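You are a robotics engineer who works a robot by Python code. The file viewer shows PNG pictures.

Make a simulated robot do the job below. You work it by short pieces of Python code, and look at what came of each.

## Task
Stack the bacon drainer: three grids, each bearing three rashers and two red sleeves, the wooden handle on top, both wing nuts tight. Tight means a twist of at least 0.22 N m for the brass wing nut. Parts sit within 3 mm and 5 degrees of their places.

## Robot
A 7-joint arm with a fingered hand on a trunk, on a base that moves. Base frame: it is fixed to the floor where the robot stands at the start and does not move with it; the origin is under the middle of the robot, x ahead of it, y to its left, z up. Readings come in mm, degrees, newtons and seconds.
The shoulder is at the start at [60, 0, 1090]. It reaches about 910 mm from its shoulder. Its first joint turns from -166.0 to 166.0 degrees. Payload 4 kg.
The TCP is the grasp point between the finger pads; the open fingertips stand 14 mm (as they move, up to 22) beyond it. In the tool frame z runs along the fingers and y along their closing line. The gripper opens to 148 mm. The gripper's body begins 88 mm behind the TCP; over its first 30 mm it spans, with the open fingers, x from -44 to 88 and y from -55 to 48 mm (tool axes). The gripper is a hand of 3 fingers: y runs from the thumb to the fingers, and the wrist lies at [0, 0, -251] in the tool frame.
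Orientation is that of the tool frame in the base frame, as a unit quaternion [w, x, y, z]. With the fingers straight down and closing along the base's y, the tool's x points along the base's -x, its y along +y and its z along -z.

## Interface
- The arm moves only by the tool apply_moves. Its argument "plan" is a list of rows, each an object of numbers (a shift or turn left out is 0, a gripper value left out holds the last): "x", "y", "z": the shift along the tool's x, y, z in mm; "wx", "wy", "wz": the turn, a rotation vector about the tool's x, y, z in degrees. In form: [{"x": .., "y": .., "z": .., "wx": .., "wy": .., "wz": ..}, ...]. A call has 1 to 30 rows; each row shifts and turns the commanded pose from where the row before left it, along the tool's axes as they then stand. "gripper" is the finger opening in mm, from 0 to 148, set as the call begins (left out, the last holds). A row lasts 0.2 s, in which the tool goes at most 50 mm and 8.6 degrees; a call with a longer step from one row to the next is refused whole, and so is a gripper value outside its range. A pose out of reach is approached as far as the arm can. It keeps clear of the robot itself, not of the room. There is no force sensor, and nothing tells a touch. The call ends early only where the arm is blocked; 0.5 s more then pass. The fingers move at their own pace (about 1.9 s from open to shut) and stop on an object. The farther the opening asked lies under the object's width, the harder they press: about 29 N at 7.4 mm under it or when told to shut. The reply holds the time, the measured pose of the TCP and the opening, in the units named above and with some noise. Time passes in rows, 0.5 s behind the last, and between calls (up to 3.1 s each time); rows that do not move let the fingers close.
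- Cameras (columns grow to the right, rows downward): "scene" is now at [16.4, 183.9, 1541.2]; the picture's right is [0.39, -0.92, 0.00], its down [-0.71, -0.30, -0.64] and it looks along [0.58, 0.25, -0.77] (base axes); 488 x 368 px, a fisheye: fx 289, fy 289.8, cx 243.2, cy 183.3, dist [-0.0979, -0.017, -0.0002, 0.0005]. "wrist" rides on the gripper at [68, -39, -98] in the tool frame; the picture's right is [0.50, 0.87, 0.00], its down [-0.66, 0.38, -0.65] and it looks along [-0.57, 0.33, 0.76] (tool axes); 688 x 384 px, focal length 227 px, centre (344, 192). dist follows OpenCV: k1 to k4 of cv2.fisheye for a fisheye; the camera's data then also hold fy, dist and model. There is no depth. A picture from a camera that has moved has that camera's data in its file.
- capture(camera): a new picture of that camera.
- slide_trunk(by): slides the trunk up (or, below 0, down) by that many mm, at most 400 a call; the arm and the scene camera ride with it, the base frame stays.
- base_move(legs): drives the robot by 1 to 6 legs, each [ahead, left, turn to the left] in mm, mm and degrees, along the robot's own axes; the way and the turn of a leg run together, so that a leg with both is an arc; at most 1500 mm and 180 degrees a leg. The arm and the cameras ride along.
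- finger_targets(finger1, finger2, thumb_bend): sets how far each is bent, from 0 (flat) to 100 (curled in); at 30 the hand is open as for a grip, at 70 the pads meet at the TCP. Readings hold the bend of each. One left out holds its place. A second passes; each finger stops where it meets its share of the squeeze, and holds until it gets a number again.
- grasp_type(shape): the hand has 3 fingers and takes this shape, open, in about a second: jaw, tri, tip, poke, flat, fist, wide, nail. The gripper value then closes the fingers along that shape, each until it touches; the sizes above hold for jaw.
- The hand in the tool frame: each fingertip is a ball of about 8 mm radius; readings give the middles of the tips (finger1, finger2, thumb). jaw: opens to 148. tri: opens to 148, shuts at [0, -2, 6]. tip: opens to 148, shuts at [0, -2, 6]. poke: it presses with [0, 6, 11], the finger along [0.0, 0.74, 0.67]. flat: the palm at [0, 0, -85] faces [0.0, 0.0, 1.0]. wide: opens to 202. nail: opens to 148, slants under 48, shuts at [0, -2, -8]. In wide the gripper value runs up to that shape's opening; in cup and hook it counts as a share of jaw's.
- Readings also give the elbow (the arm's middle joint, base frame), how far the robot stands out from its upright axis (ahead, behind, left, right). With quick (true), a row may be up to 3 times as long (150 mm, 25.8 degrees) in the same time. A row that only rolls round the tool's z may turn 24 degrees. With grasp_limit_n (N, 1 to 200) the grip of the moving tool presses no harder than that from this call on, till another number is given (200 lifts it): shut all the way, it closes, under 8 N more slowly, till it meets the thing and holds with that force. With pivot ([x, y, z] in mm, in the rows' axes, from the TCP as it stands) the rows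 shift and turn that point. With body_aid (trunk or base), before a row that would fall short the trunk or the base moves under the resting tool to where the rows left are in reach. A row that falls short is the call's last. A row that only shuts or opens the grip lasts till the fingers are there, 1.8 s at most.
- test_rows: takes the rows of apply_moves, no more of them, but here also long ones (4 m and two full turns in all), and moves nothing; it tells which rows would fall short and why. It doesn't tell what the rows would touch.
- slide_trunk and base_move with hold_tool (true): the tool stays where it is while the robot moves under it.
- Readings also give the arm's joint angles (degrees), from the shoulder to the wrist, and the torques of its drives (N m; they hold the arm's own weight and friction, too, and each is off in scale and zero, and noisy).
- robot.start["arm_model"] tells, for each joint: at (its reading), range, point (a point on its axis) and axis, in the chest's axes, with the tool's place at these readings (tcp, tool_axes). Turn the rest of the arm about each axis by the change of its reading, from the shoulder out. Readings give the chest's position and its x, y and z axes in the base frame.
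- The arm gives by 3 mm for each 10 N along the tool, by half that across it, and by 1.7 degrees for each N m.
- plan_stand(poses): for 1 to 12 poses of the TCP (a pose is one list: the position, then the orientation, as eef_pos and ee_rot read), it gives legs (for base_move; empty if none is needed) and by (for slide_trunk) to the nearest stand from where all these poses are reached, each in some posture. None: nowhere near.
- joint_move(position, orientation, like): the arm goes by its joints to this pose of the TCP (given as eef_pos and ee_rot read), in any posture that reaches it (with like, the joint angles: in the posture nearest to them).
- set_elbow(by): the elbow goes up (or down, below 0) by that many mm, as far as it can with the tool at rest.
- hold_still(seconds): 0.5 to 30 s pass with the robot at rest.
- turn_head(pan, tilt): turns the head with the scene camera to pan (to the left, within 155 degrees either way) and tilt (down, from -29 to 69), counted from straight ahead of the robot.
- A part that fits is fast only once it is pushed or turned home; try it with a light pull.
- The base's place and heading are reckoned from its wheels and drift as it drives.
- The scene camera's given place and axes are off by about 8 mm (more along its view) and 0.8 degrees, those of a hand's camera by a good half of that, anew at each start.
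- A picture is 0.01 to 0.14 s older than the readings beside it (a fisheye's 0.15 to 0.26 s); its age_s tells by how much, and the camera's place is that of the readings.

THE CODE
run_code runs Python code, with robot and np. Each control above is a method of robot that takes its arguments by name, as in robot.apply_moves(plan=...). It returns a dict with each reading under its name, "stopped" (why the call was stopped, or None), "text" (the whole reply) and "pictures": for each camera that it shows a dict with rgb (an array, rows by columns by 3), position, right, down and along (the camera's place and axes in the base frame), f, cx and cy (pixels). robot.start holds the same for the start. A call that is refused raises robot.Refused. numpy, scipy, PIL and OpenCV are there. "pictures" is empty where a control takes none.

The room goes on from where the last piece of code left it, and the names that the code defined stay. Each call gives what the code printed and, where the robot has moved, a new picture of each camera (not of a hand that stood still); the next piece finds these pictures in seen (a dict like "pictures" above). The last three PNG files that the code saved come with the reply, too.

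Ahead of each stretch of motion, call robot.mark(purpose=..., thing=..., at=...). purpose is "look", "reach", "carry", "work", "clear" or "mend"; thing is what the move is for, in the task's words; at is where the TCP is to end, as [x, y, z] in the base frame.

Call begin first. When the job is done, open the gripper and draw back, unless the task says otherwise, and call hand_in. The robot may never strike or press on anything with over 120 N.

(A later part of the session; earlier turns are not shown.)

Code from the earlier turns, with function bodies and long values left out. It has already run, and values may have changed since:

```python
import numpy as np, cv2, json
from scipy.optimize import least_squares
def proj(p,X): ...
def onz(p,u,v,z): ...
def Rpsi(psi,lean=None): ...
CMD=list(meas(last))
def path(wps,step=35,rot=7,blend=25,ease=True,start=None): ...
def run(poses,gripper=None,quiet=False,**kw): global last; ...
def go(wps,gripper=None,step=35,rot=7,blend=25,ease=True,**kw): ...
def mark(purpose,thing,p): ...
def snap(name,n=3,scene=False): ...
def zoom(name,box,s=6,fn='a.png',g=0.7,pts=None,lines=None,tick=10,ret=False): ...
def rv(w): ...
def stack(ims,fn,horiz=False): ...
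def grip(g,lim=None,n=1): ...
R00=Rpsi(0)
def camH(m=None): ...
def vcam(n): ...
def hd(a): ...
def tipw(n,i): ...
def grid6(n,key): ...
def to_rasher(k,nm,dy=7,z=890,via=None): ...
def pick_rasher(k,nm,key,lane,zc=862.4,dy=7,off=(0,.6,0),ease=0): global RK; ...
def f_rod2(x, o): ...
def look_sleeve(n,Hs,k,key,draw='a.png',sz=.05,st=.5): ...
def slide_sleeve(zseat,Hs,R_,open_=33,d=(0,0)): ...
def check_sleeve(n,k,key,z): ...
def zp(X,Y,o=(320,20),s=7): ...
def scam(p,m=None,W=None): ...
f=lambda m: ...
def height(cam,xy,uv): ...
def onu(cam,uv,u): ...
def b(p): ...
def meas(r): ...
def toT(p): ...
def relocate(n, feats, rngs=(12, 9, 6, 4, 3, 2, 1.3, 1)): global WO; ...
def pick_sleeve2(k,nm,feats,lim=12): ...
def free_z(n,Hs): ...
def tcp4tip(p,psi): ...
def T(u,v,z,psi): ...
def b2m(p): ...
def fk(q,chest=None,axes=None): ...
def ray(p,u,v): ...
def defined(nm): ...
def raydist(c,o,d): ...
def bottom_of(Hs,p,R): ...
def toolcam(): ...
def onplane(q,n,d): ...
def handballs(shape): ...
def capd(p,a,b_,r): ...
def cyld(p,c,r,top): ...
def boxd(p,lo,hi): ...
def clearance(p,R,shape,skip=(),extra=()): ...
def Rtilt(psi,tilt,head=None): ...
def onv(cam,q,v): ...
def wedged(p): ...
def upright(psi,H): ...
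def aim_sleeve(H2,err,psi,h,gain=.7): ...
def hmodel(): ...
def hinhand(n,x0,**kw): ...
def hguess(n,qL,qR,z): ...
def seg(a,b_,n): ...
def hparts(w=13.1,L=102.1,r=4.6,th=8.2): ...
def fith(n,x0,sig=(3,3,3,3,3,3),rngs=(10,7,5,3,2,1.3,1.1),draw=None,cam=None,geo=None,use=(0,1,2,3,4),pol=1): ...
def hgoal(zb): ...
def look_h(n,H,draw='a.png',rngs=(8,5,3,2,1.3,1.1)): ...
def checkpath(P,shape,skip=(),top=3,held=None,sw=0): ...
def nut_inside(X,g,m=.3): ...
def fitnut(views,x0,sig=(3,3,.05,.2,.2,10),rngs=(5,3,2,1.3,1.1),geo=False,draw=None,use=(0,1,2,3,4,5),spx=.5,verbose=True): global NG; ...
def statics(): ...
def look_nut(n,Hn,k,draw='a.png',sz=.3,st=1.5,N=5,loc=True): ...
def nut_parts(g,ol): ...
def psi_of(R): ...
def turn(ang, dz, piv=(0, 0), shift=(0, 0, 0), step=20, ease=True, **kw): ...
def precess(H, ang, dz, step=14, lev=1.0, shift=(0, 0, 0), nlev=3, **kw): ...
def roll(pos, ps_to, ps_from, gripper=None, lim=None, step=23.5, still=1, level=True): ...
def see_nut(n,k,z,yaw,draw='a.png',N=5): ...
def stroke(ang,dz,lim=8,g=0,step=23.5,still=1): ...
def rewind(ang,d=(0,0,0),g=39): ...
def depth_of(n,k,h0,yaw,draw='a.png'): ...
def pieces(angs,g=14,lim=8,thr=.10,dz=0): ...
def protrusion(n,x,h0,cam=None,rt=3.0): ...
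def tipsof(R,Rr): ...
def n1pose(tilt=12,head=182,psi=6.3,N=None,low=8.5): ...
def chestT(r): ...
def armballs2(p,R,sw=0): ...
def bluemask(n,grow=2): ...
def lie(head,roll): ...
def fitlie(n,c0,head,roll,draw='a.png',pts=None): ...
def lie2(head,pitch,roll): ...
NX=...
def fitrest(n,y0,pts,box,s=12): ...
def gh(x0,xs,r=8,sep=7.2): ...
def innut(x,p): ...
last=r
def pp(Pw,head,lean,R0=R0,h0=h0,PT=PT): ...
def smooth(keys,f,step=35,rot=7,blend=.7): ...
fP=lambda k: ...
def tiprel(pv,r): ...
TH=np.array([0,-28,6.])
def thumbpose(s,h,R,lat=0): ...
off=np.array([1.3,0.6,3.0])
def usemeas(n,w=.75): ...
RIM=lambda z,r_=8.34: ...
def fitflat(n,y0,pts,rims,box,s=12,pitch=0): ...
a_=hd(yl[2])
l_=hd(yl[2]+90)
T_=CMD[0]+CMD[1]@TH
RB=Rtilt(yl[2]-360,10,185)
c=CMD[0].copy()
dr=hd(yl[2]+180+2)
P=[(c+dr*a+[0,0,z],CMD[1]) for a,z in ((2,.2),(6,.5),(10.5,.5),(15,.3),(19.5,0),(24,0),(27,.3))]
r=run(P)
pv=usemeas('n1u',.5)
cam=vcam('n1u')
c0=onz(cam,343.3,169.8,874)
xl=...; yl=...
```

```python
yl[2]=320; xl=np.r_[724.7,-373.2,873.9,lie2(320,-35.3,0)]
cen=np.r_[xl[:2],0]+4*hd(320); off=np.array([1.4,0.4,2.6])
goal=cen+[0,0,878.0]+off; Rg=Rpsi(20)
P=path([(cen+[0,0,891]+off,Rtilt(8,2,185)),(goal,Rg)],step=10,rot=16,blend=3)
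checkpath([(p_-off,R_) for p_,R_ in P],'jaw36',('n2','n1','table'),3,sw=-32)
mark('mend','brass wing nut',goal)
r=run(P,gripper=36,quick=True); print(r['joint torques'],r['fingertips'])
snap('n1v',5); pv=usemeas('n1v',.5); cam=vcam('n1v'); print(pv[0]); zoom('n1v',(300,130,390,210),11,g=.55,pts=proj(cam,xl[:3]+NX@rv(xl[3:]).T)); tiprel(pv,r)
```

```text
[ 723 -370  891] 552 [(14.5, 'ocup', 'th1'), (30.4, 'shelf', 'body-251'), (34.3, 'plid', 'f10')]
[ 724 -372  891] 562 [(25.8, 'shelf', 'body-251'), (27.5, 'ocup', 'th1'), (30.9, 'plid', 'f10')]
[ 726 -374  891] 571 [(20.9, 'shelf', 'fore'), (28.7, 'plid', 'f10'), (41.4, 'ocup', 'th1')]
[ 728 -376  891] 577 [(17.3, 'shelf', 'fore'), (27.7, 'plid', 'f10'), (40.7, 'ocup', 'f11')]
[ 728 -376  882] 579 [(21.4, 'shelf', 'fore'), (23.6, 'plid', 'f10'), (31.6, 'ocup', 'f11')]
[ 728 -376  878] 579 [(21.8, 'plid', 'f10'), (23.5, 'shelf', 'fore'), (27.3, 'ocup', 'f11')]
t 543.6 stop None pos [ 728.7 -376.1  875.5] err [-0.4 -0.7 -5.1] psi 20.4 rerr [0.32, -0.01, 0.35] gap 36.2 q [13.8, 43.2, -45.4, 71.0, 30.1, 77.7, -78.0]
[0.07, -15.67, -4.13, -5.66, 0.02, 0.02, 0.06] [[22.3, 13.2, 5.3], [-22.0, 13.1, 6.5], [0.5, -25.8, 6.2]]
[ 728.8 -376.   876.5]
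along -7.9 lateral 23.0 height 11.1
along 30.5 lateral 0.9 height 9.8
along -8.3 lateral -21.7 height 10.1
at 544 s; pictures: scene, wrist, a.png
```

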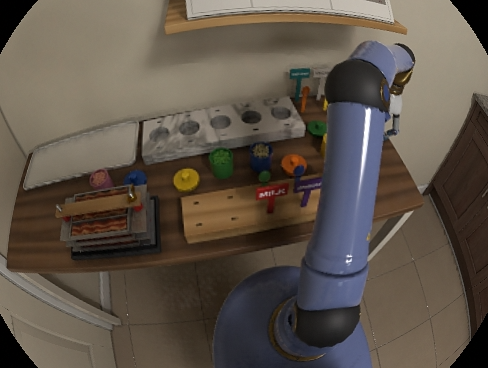

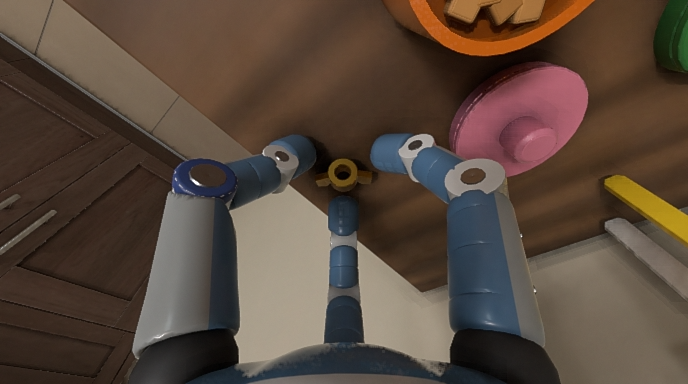

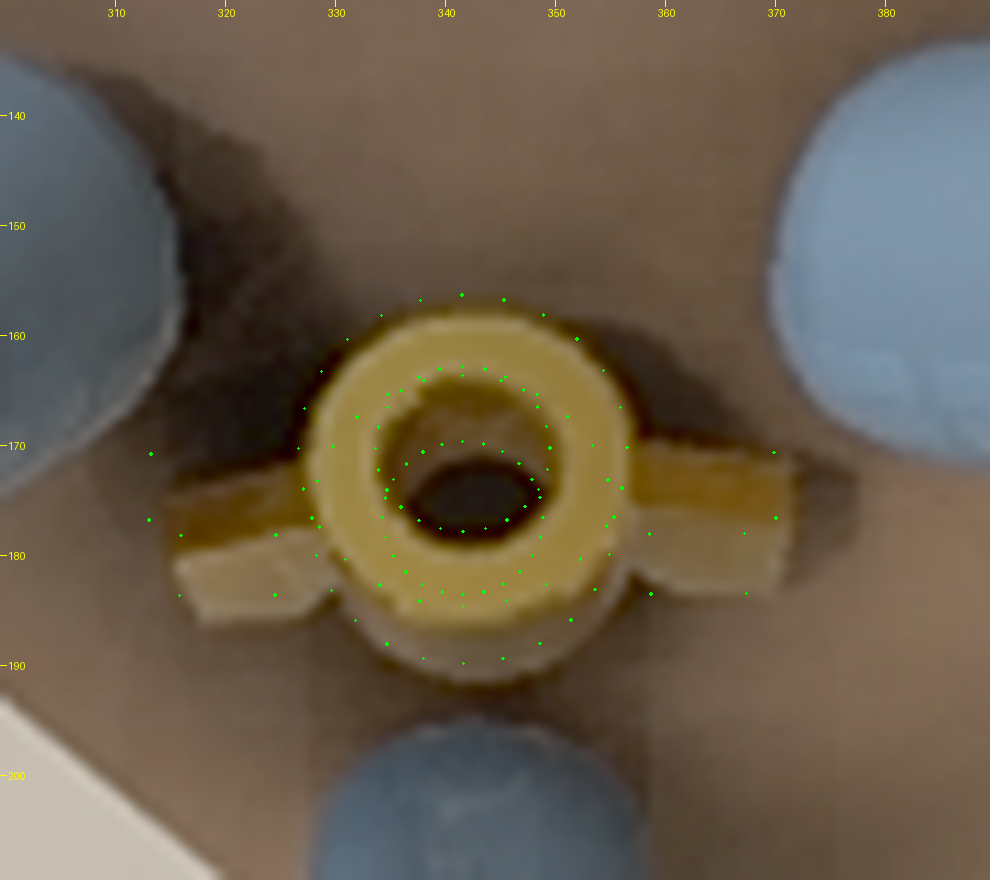

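```python
r=grip(0,8,4); print(r['joint torques'])
snap('n1w',3)
mark('mend','brass wing nut',CMD[0]+[-10,-1,7])
r=run([(CMD[0]+[-1,0,4.5],CMD[1]),(CMD[0]+[-10,-1,7],CMD[1])]); print(r['fingertips'],r['bend'],r['joint torques'])
snap('n1x',5); stack([zoom('n1w',(305,135,385,210),9,g=.55,ret=True),zoom('n1x',(305,135,385,210),9,g=.55,ret=True)],'a.png',True)
```

```text
t 545.7 stop None pos [ 728.6 -376.4  875.5] err [-0.5 -1.  -5.1] psi 20.3 rerr [0.24, -0.09, 0.31] gap 13.9 q [13.8, 43.1, -45.4, 71.1, 30.2, 77.6, -77.9]
tips [[11.9, 8.2, 5.9], [-10.6, 6.9, 4.2], [-0.1, -12.2, 5.1]] [67.0, 68.0, 67.0]
[0.38, -15.72, -3.81, -5.85, 0.05, 0.05, 0.01]
t 546.6 stop None pos [ 718.8 -376.2  883.8] err [-0.4  0.2 -3.8] psi 20.3 rerr [0.24, -0.09, 0.31] gap 14.4 q [13.7, 41.5, -45.8, 72.7, 29.4, 77.6, -78.6]
[[11.5, 6.6, 4.7], [-11.0, 6.6, 4.0], [-0.1, -12.2, 5.1]] [67.0, 68.0, 67.0] [0.38, -14.89, -3.83, -6.08, -0.07, 0.11, 0.05]
at 547 s; pictures: scene, wrist, a.png
```

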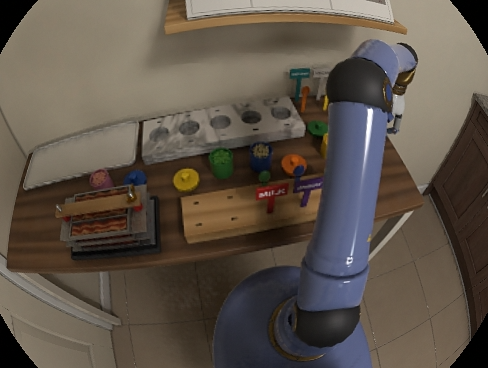

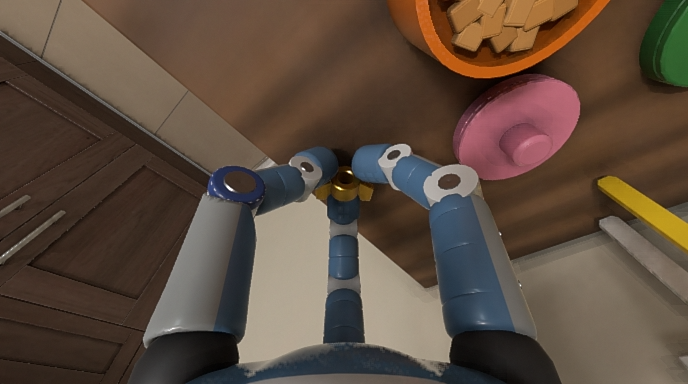

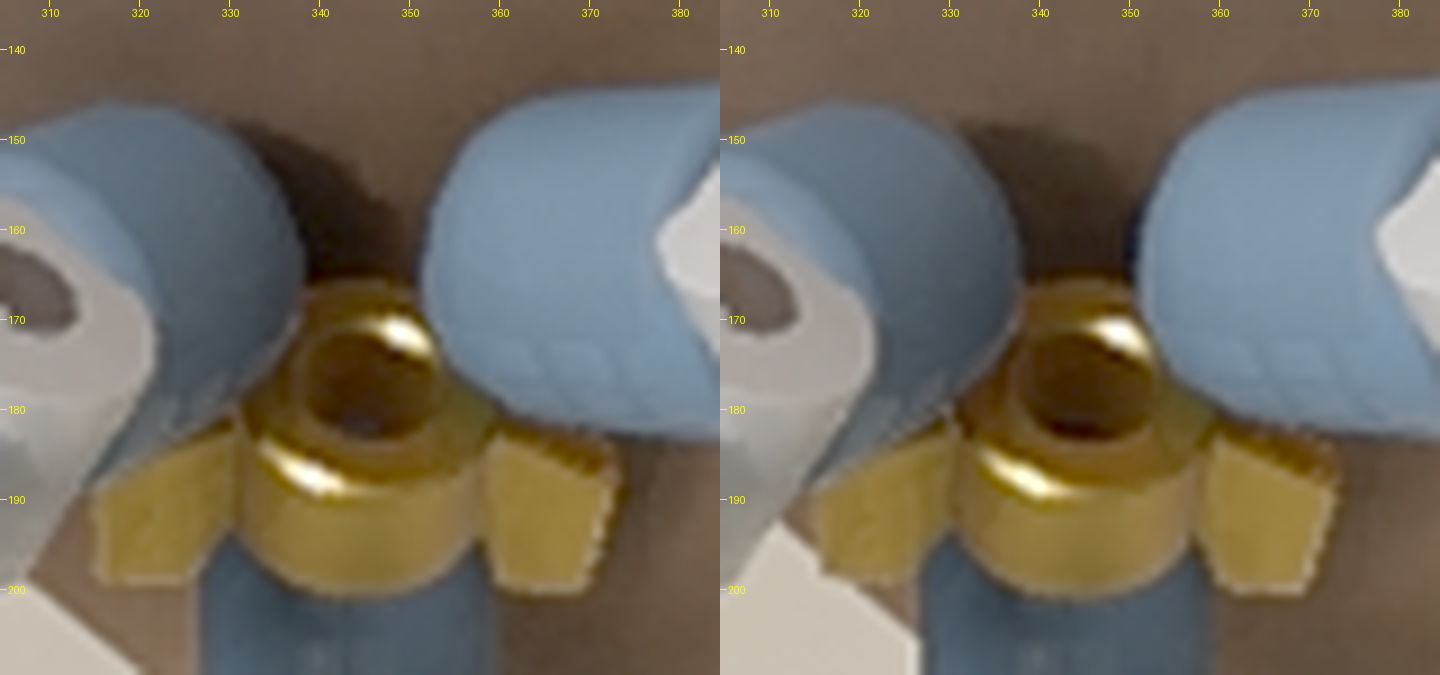

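```python
def fithand(n,y0,pts,rims,box,s=12,sig=None):
    cam=camH()
    model=lambda y:np.r_[y[:3],lie2(*y[3:6])]
    def res(y):
        x=model(y); Rn=rv(x[3:]); X=np.array([p for p,_ in pts],float); o=list((proj(cam,x[:3]+X@Rn.T)-np.array([u for _,u in pts])).ravel())
        for z,r_,u in rims:
            q=proj(cam,x[:3]+RIM(z,r_)@Rn.T); j=np.argmin(np.linalg.norm(q-u,axis=1)); t_=q[(j+1)%len(q)]-q[j-1]; t_/=np.linalg.norm(t_); e=q[j]-u; o.append(e[0]*t_[1]-e[1]*t_[0])
        return np.r_[o,[] if sig is None else (y-y0)/sig*.5]
    so=least_squares(res,y0); print(np.round(so.x,1),np.round(so.fun,1)); x=model(so.x)
    zoom(n,box,s,pts=proj(cam,x[:3]+NX@rv(x[3:]).T),g=.55); return so.x,x
yh,Hn=fithand('n1x',np.array([-1,2,-2,300,-15,0.]),[((0,0,0),(345,177)),((16.6,1.84,20.4),(369,200.5)),((11,1.84,20.4),(360,200.5)),((-16.6,1.84,20.4),(315.8,199)),((-11,1.84,20.4),(325.5,199.3)),((16.6,1.84,6),(372.5,189.5)),((-16.6,1.84,6),(315.2,188.8))],
  [(0,8.34,(345,165.2)),(0,8.34,(345,189.5)),(11.46,8.34,(344,201.3)),(0,8.34,(330.5,178.5)),(0,8.34,(359.5,180))],(305,150,385,210),14)
for q in last['fingertips']: print(innut(Hn,R00@np.array(q)))
```

```text
[  0.4   2.3   0.4 295.9 -15.4  -1.8] [-0.   1.  -0.1  0.1  0.1 -0.1  0.3  0.5 -0.4  0.4  0.4 -1.9  0.1 -2.6
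 -1.3  0.9  0.2  0.5  0.3]
[ 9.8 -6.1 -4. ]
[-0.2 -0.4 15.3]
[-12.2  -6.6  -1.8]
at 547 s; pictures: a.png
```

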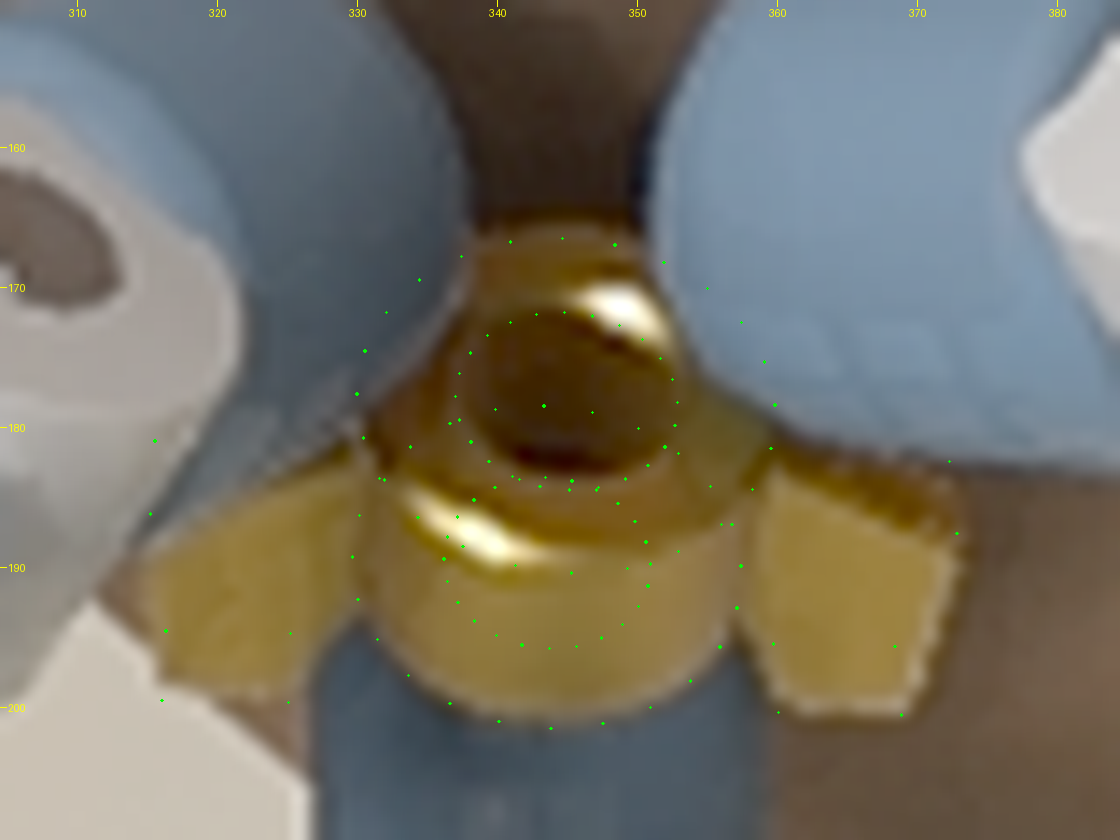

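```python
goal=np.array([588,-338,878.8]); 
P=path([((690,-382,888),None),((640,-378,887),None),((596,-343,884),None),(goal,None)],step=30,rot=7,blend=14)
checkpath([(p_-off,R_) for p_,R_ in P],'jaw17',('n2','n1'),2,sw=-25)
mark('mend','brass wing nut',goal)
r=run(P); print(r['joint torques'],r['fingertips'])
snap('n1y',5); pv=usemeas('n1y',.5); print(pv[0]); stack([zoom('n1x',(305,135,385,210),9,g=.55,ret=True),zoom('n1y',(305,135,385,210),9,g=.55,ret=True)],'a.png',True)
```

```text
[ 702 -380  885] 566 [(11.5, 'table', 'f10'), (17.0, 'ocup', 'f11')]
[ 673 -381  885] 546 [(10.2, 'ocup', 'f11'), (11.4, 'table', 'f10')]
[ 644 -378  884] 524 [(10.7, 'table', 'f10'), (14.1, 'ocup', 'f11')]
[ 620 -363  883] 499 [(9.4, 'table', 'f10'), (20.9, 'ocup', 'f11')]
[ 596 -345  881] 471 [(6.8, 'table', 'f10'), (36.3, 'ocup', 'f11')]
[ 587 -338  876] 459 [(2.5, 'table', 'f10'), (44.8, 'ocup', 'f11')]
t 548.3 stop None pos [ 584.2 -337.5  876.4] err [-3.8  0.5 -2.4] psi 20.3 rerr [0.16, -0.17, 0.31] gap 12.6 q [4.4, 21.5, -53.3, 105.5, 19.6, 62.8, -85.3]
[0.72, -8.91, -2.15, -6.08, 0.05, 0.06, 0.06] [[8.4, 3.6, 2.2], [-8.7, 4.2, 3.2], [-0.4, -5.8, 1.3]]
[ 584.8 -338.1  876.7]
at 549 s; pictures: scene, wrist, a.png
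```

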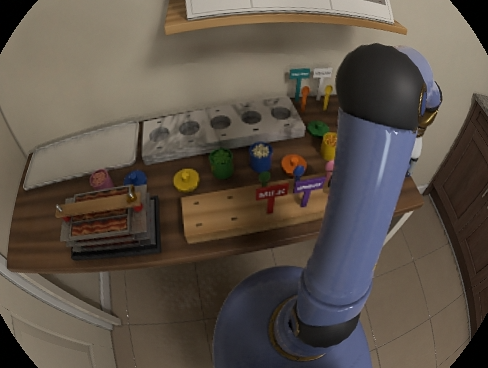

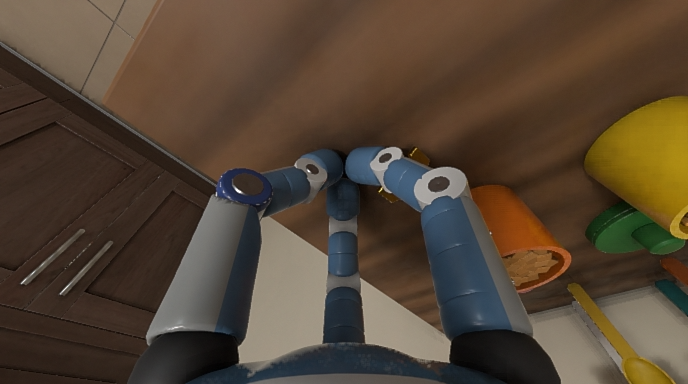

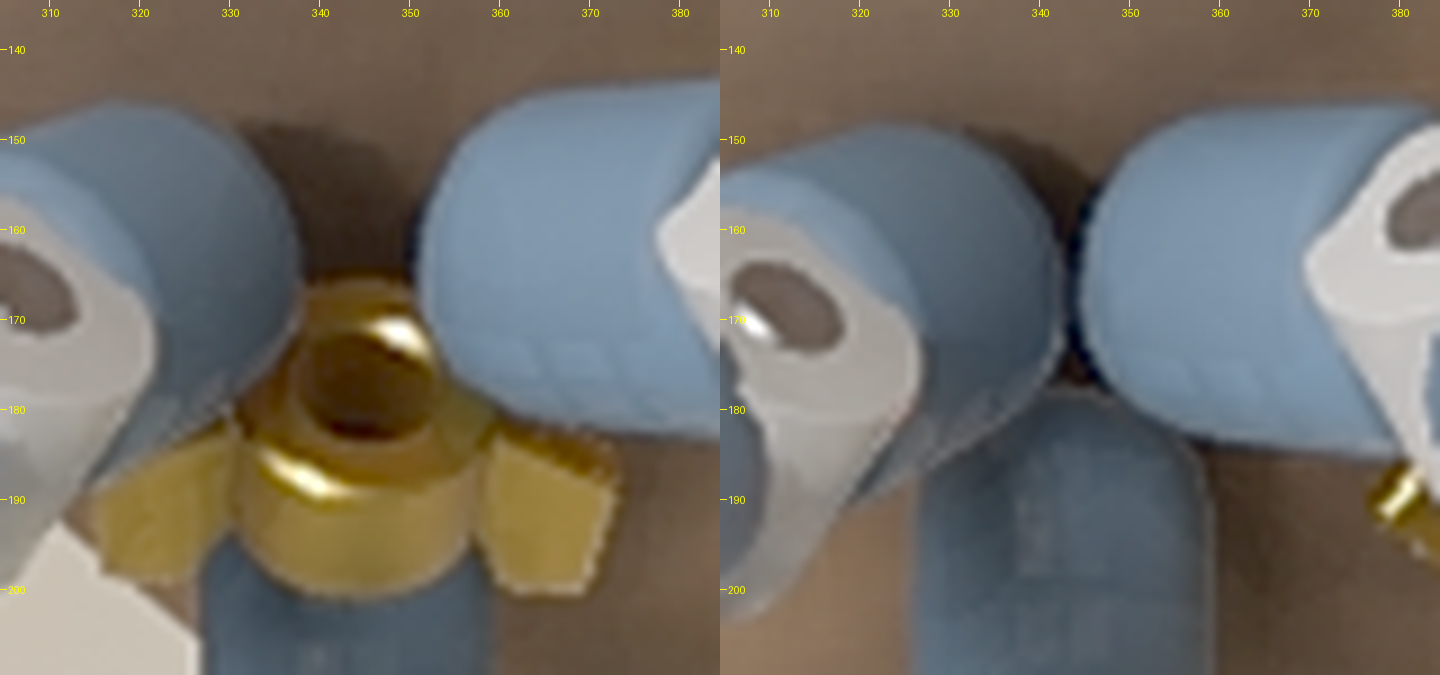

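```python
cam=vcam('n1y'); zoom('n1y',(360,130,450,215),11,g=.55)
for z in (861,870,880): print(z,[np.round(onz(cam,*q,z),1).tolist() for q in ((380,190),(392,200),(415,150),(428,160))])
```

```text
861 [[617.1, -331.9, 861.0], [630.3, -330.7, 861.0], [604.7, -298.8, 861.0], [616.1, -296.1, 861.0]]
870 [[609.9, -328.6, 870.0], [622.1, -327.4, 870.0], [598.5, -298.0, 870.0], [609.0, -295.5, 870.0]]
880 [[602.0, -324.8, 880.0], [613.1, -323.7, 880.0], [591.6, -297.1, 880.0], [601.2, -294.8, 880.0]]
at 549 s; pictures: a.png
```

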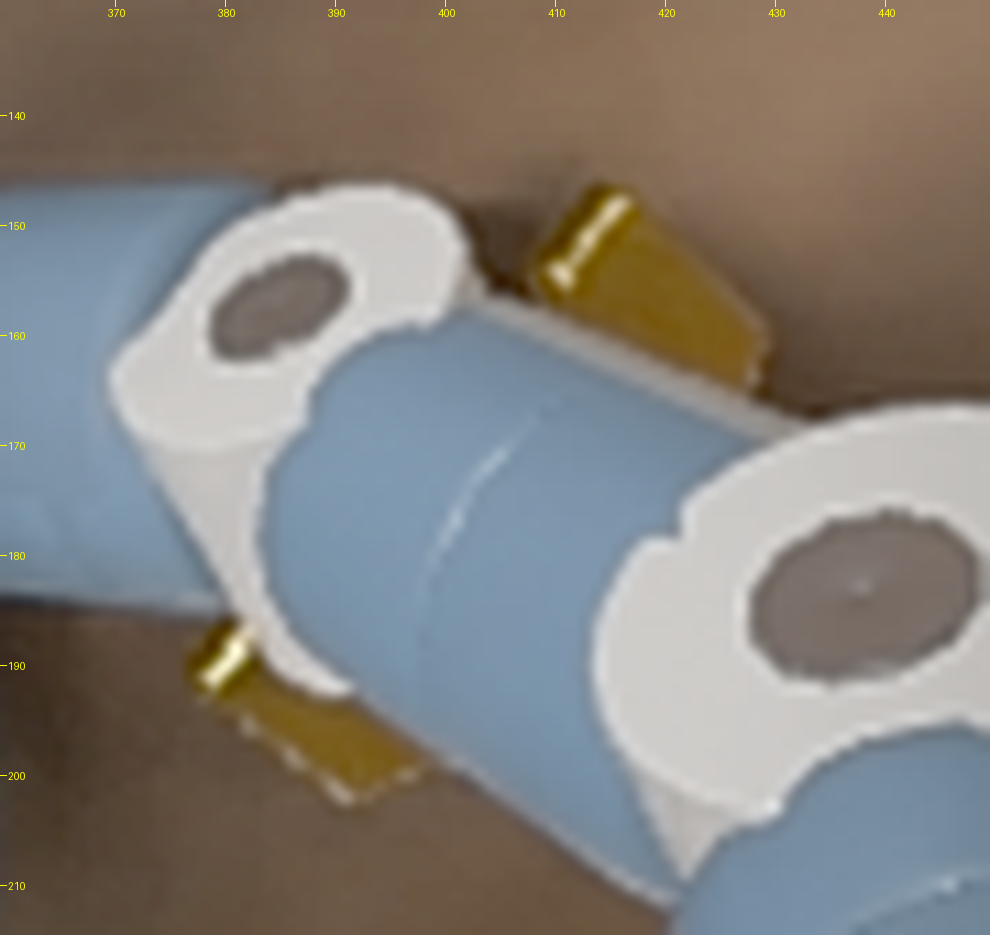

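```python
def fitpitched(n,y0,pts,box,s=12,pitch=-35.3):
    cam=vcam(n); model=lambda y:np.r_[y[0],y[1],873.9+y[3],lie2(y[2],pitch,0)]
    def res(y):
        x=model(y); X=np.array([p for p,_ in pts],float); return np.r_[(proj(cam,x[:3]+X@rv(x[3:]).T)-np.array([u for _,u in pts])).ravel(),y[3]*.8]
    so=least_squares(res,np.r_[y0,0]); print(np.round(so.x,1),np.round(so.fun,1)); x=model(so.x)
    zoom(n,box,s,pts=proj(cam,x[:3]+NX@rv(x[3:]).T),g=.55); return np.r_[so.x[:3],pitch,0],x
pts=[((-16.6,1.84,20.4),(416.8,147.3)),((-11,1.84,20.4),(410.3,155.7)),((-16.6,1.84,6),(429.5,160)),((16.6,1.84,20.4),(378.2,192.7)),((11,1.84,20.4),(382.7,186.5)),((16.6,1.84,6),(391.5,202.7))]
yl,xl=fitpitched('n1y',[625,-308,200],pts,(360,130,450,215),11)
tiprel(pv,last)
```

```text
[ 622.1 -308.3  200.     2.2] [-3.8  1.2 -3.8  0.2  3.4  5.5  0.1 -4.8  0.8 -4.5  3.6  0.7  1.7]
along 41.7 lateral 6.8 height 14.3
along 41.0 lateral 23.9 height 13.3
along 51.1 lateral 15.7 height 15.2
at 549 s; pictures: a.png
```

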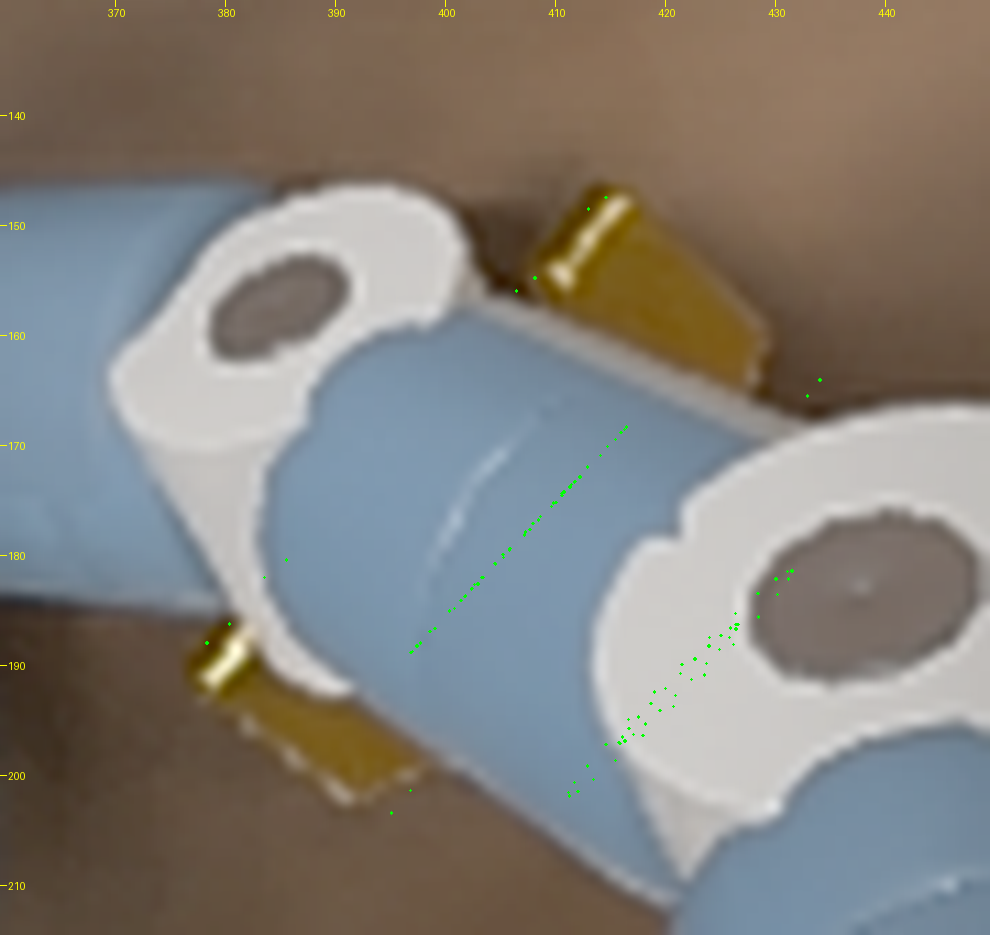

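```python
for ro in (-19,19): yl_,xl_=fitrest('n1y',[622,-308,200,0,ro],pts,(360,130,450,215),11)
yl,xl=fitflat('n1y',[622,-308,200,15,0],pts,[],(360,130,450,215),11)
tiprel(pv,last)
```

```text
[ 620.9 -310.8  185.6   10.7   18.9] [ 0.1  0.2 -0.4 -0.1 -0.1  0.1 -0.8  0.6  1.  -0.6  0.1 -0.3]
[ 620.9 -310.8  868.4]
[ 620.9 -310.8  185.6   10.7   18.9] [ 0.1  0.2 -0.4 -0.1 -0.1  0.1 -0.8  0.6  1.  -0.6  0.1 -0.3]
[ 620.9 -310.8  868.4]
[ 623.2 -310.6  188.    20.     0.5] [-1.   0.2 -1.2 -0.4  1.   1.8 -0.9 -0.8  0.8 -1.8  1.5  0.9  0.3]
along 40.1 lateral 13.0 height 14.3
along 35.9 lateral 29.6 height 13.3
along 47.4 lateral 23.6 height 15.2
at 549 s; pictures: a.png
```

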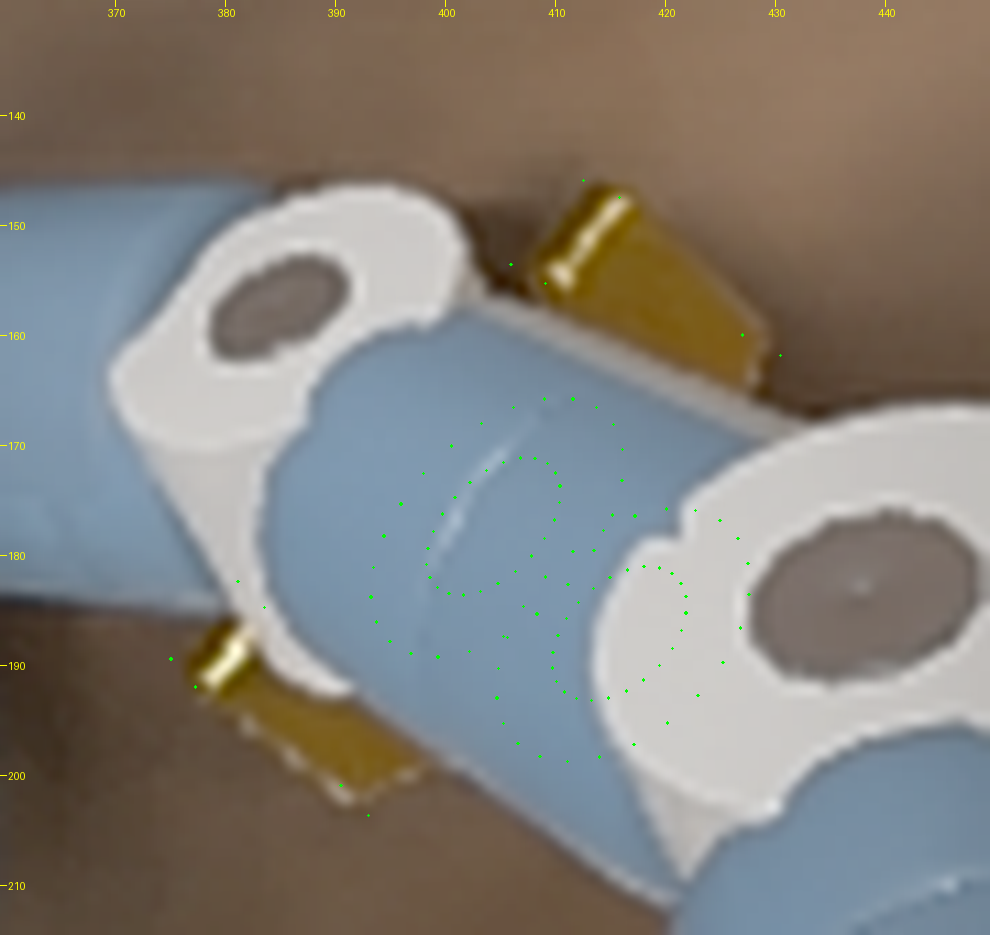

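```python
yl=np.array([622,-310.7,187,0,20.]); xl=np.r_[622,-310.7,868.54,lie2(187,0,20)]
off=np.array([2.2,0,2.6]); cen=np.r_[xl[:2],0]+5*hd(187)
P=path([(CMD[0]+[3,2,16],None),(cen+[0,0,893]+off,Rpsi(13))],step=16,rot=7,blend=6)
checkpath([(p_-off,R_) for p_,R_ in P]+[(cen+[0,0,875],Rpsi(13))],'jaw33',('n2','n1'),2,sw=-25)
mark('mend','brass wing nut',P[-1][0])
r=run(P[:2],quiet=True); r=run(P[2:],gripper=32); print(r['joint torques'],r['fingertips'])
snap('n1z',5); pv=usemeas('n1z',.5); cam=vcam('n1z'); print(pv[0]); zoom('n1z',(305,110,385,185),12,g=.55,pts=proj(cam,xl[:3]+NX@rv(xl[3:]).T)); tiprel(pv,r)
```

```text
[ 587 -337  883] 461 [(9.2, 'table', 'f10'), (45.0, 'ocup', 'f11')]
[ 592 -333  892] 465 [(18.0, 'table', 'f10'), (41.3, 'ocup', 'f11')]
[ 602 -324  893] 466 [(18.4, 'table', 'f10'), (30.1, 'ocup', 'f11')]
[ 612 -315  893] 467 [(18.7, 'table', 'f10'), (19.7, 'ocup', 'f11')]
[ 617 -311  893] 468 [(15.5, 'ocup', 'f11'), (18.8, 'table', 'f10')]
[ 617 -311  875] 461 [(0.8, 'table', 'f10'), (14.3, 'ocup', 'f11')]
t 550.6 stop None pos [ 618.5 -311.6  892.9] err [-0.8 -0.3 -2.7] psi 13.1 rerr [0.09, 0.07, 0.13] gap 29.5 q [-1.6, 21.3, -54.0, 102.7, 18.9, 65.7, -71.8]
[0.82, -9.53, -2.31, -5.98, 0.09, 0.05, -0.01] [[20.9, 11.4, 5.4], [-21.6, 11.9, 5.5], [0.5, -24.3, 4.8]]
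[ 618.3 -311.8  893. ]
along -5.3 lateral -21.4 height 27.4
along -10.4 lateral 20.8 height 27.3
along 28.0 lateral 2.7 height 28.0
at 551 s; pictures: scene, wrist, a.png
```

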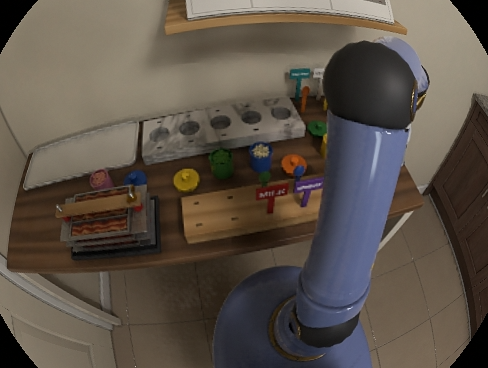

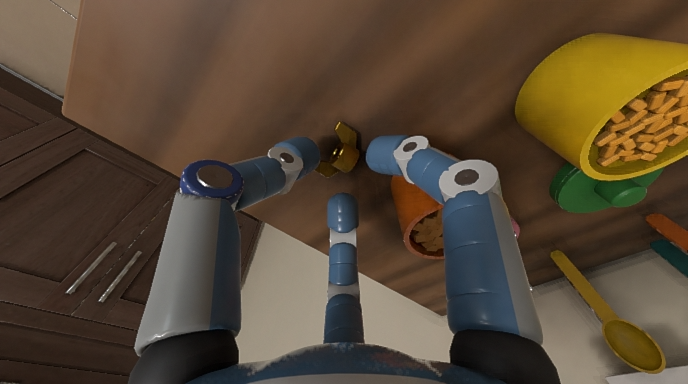

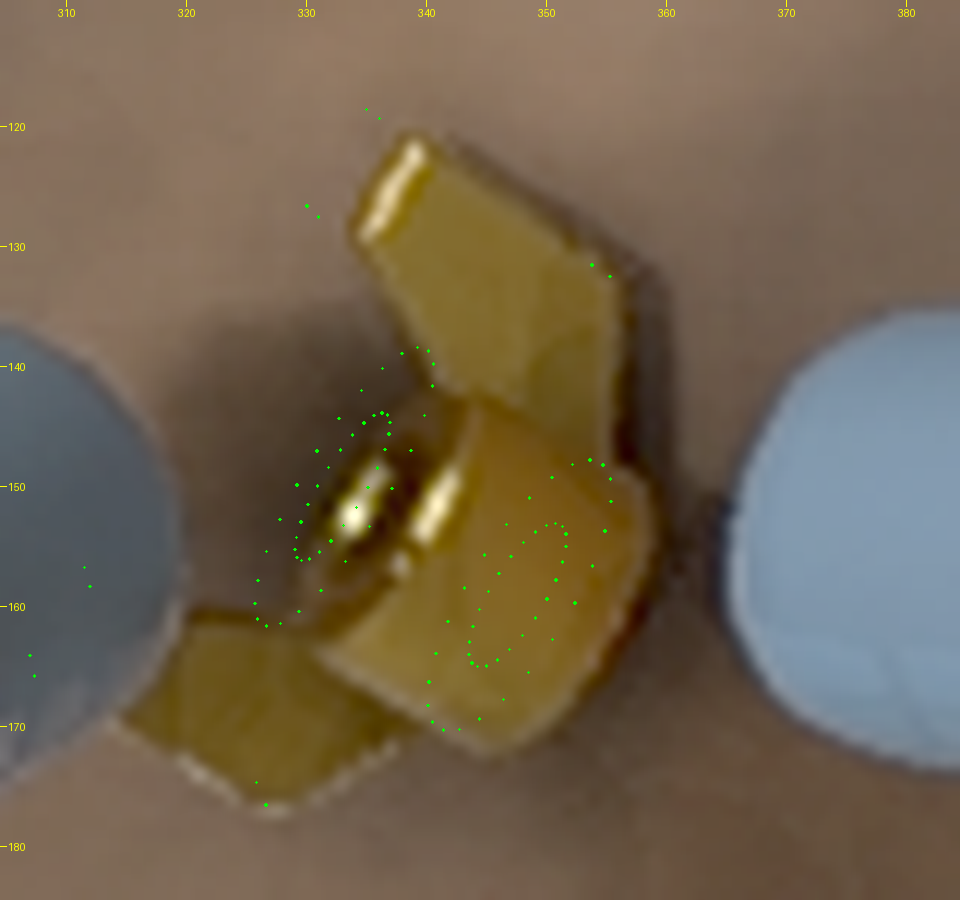

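```python
pts=[((-16.6,1.84,20.4),(339.7,121.2)),((-11,1.84,20.4),(334.7,129.7)),((-16.6,1.84,6),(356,132.8)),((16.6,1.84,6),(327,177.5)),((8.1,1.84,11.46),(331,163.3)),((-8.1,1.84,11.46),(341.8,142))]
yl_,xl_=fitrest('n1z',[622,-308,190,0,19],pts,(305,110,385,185))
yl,xl=fitflat('n1z',[624,-310,187,19,0],pts,[(0,(359,154)),(0,(354,165)),(0,(347,172)),(11.46,(343.5,146)),(11.46,(338.5,158))],(305,110,385,185))
tiprel(pv,last)
```

```text
[ 621.3 -310.9  179.    19.7   24.3] [ 0.2  0.1  0.1  0.2  0.  -0.1  1.1  0.5 -2.2  0.4  0.9 -1. ]
[ 621.3 -310.9  868. ]
[ 624.3 -311.1  184.8   28.2   -0. ] [-0.3  0.  -0.2 -0.5  1.5  1.9  2.4  1.4 -1.4  0.1  1.7 -0.6  1.1  0.7
  0.6  0.3  1.6 -0. ]
along -2.3 lateral -22.1 height 27.4
along -8.9 lateral 19.9 height 27.3
along 30.1 lateral 3.2 height 28.0
at 551 s; pictures: a.png
```

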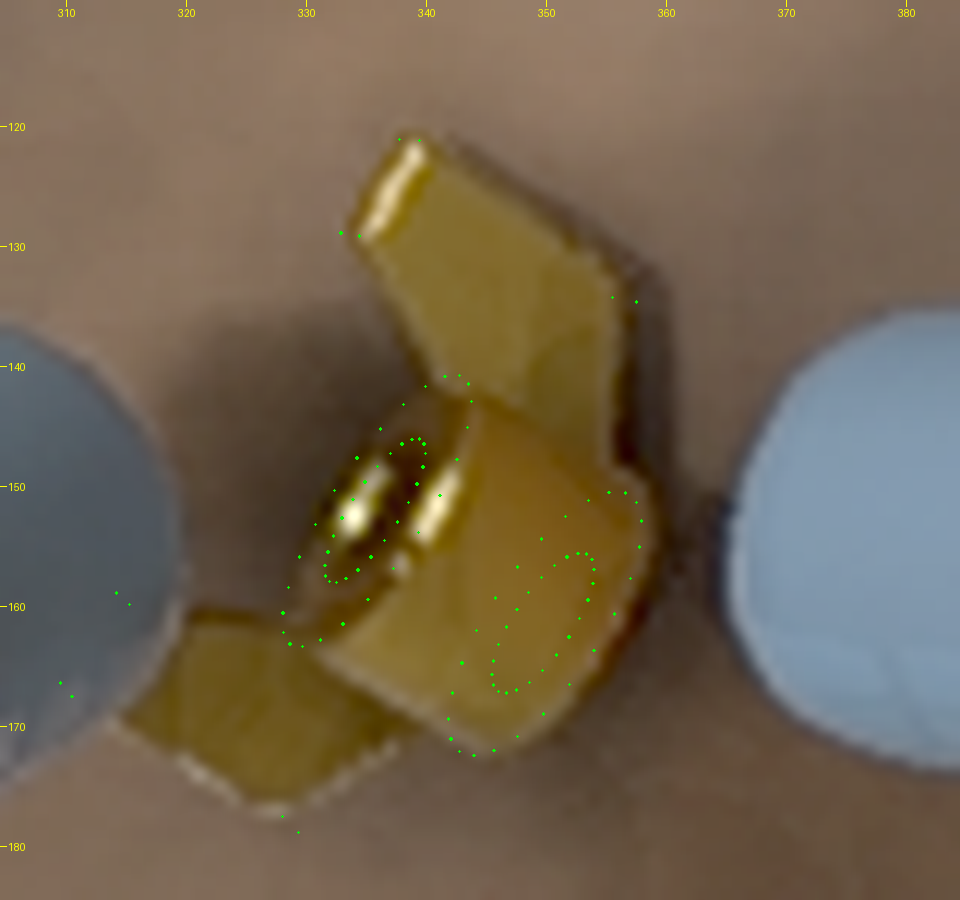

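```python
goal=CMD[0]+[1.6,0.3,-17.7]; mark('mend','brass wing nut',goal)
r=go([(goal,Rpsi(8))],step=12); print(r['joint torques'],r['fingertips'])
r=grip(0,4,4); snap('n1A',3); pv=usemeas('n1A',.5); tiprel(pv,r); zoom('n1A',(300,135,390,215),11,g=.55)
```

```text
t 551.4 stop None pos [ 617.5 -311.6  875.2] err [-3.3 -0.5 -2.7] psi 8.2 rerr [0.09, 0.07, 0.21] gap 30.0 q [-2.6, 23.5, -55.7, 104.4, 21.6, 63.6, -69.1]
[0.85, -8.41, -2.61, -5.27, -0.14, -0.02, -0.03] [[20.9, 11.4, 5.4], [-19.8, 11.8, 5.3], [0.5, -24.3, 4.8]]
t 552.7 stop None pos [ 617.7 -311.9  875.2] err [-3.2 -0.9 -2.7] psi 8.3 rerr [0.0, 0.0, 0.31] gap 11.2 q [-2.6, 23.5, -55.7, 104.4, 21.6, 63.6, -69.2]
tips [[13.5, 6.5, 5.8], [-13.6, 7.9, 6.7], [0.4, -11.5, 5.6]] [66.0, 66.0, 68.0]
along 0.6 lateral -13.4 height 9.8
along -2.4 lateral 13.6 height 8.9
along 17.8 lateral 0.8 height 10.0
at 553 s; pictures: scene, wrist, a.png
```

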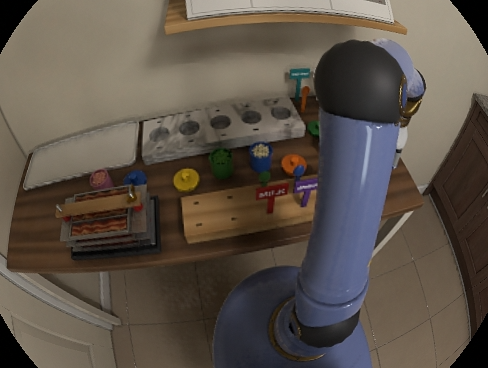

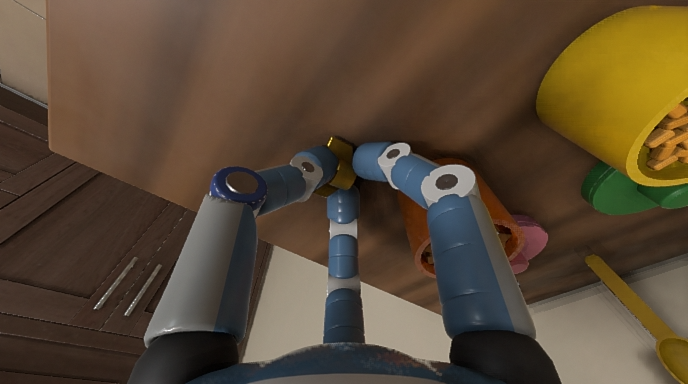

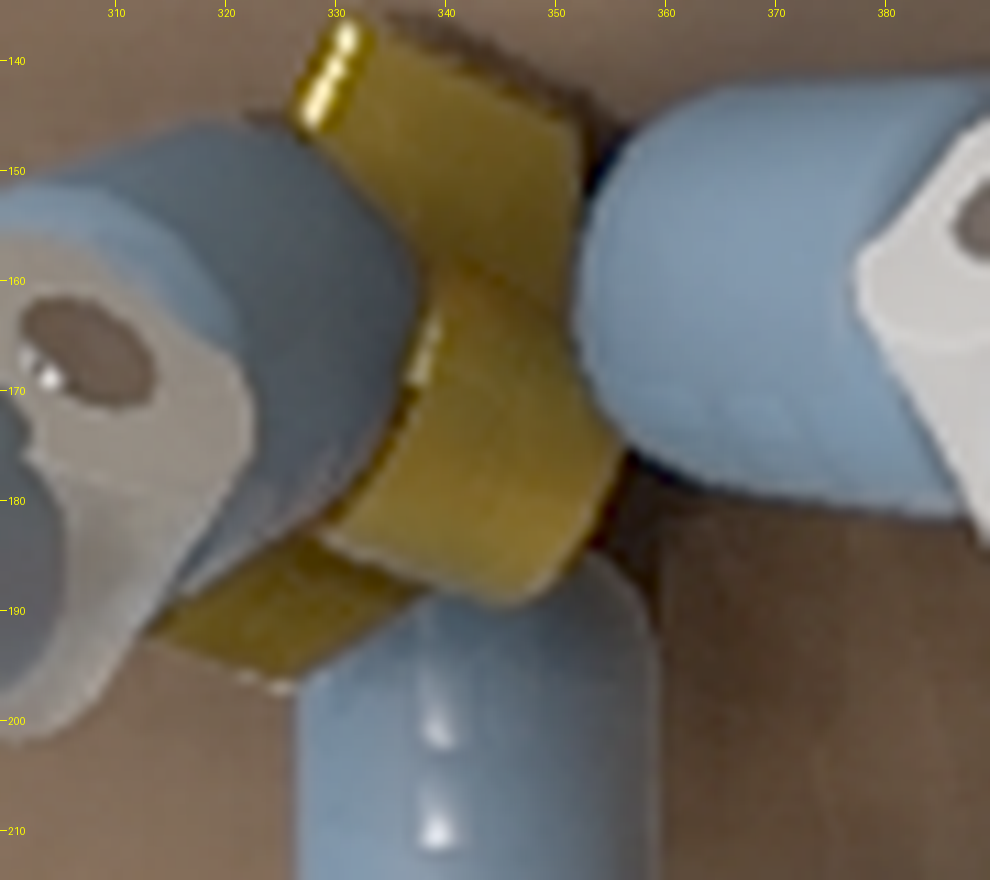

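```python
goal=np.array([578,-322,CMD[0][2]]); mark('mend','brass wing nut',goal)
r=go([((CMD[0]+goal)/2+[0,0,2.5],Rpsi(-4)),(goal,Rpsi(-16))],step=16,rot=8,blend=6); print(r['joint torques'],r['fingertips'])
snap('n1B',3); stack([zoom('n1A',(300,130,385,210),8,g=.55,ret=True),zoom('n1B',(300,130,385,210),8,g=.55,ret=True)],'a.png',True)
```

```text
t 554.0 stop None pos [ 576.8 -322.9  876.6] err [-1.2 -0.9 -1.3] psi -15.8 rerr [0.05, -0.1, 0.16] gap 11.1 q [-4.9, 21.5, -62.8, 109.2, 21.6, 62.3, -51.0]
[0.4, -7.11, -2.65, -5.39, -0.2, 0.19, 0.07] [[13.5, 6.5, 5.8], [-13.6, 7.9, 6.7], [0.4, -11.5, 5.6]]
at 554 s; pictures: scene, wrist, a.png
```

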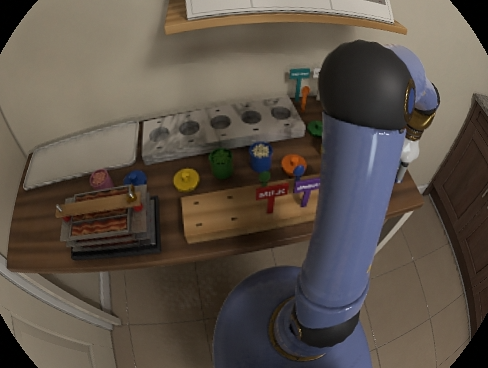

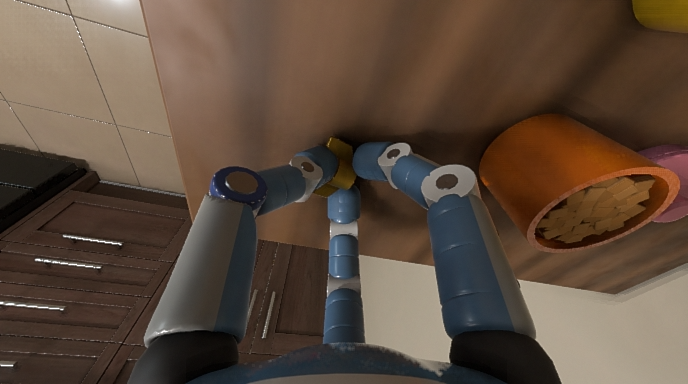

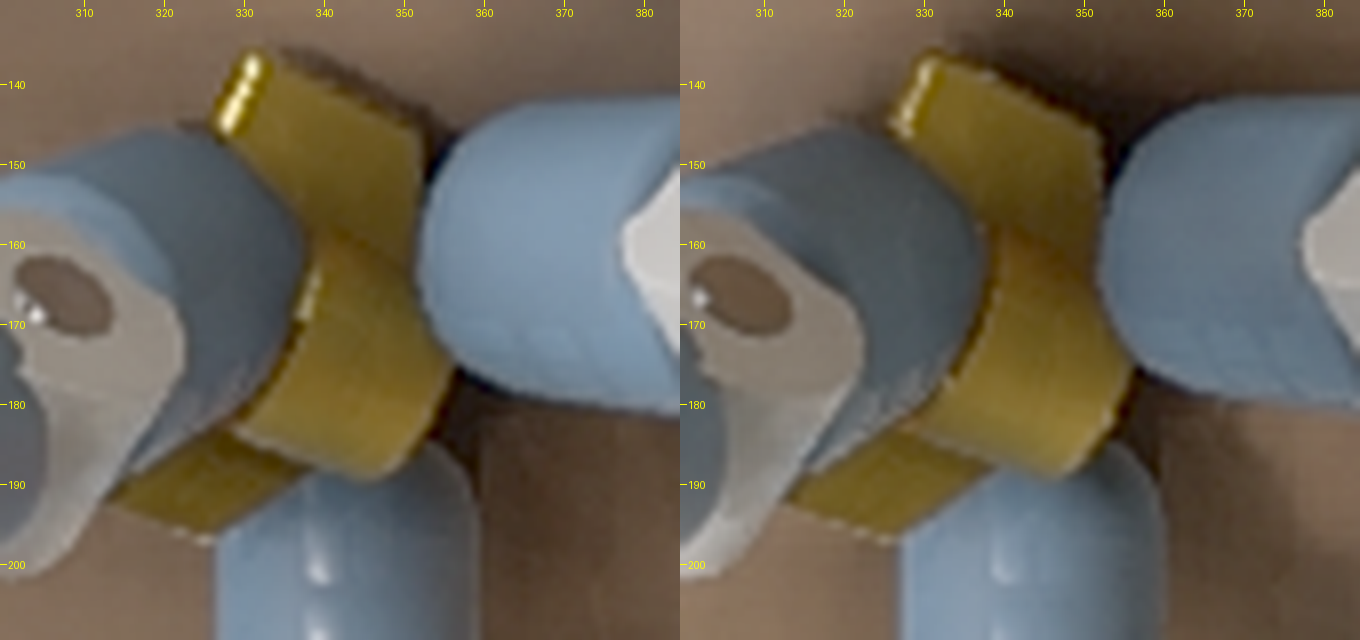

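```python
mark('mend','brass wing nut',CMD[0]+[0,0,20])
r=run([(CMD[0]+[0,0,-1],CMD[1])],gripper=30,quiet=True)
r=go([(CMD[0]+[0,0,21],None)],step=14); print(r['fingertips'])
snap('n1C',5); pv=usemeas('n1C',.5); cam=vcam('n1C'); print(pv[0])
xl=np.r_[582.5,-323.5,868.54,lie2(162,0,24)]
zoom('n1C',(305,105,385,185),12,g=.55,pts=proj(cam,xl[:3]+NX@rv(xl[3:]).T))
```

```text
t 555.9 stop None pos [ 577.5 -320.9  894.8] err [-0.5  1.1 -3.1] psi -15.8 rerr [0.05, -0.1, 0.16] gap 31.2 q [-6.0, 19.8, -63.8, 107.1, 19.6, 65.1, -49.2]
[[18.5, 11.9, 4.9], [-17.9, 11.4, 5.1], [0.1, -22.5, 5.9]]
[ 577.4 -321.2  895.2]
at 556 s; pictures: scene, wrist, a.png
```

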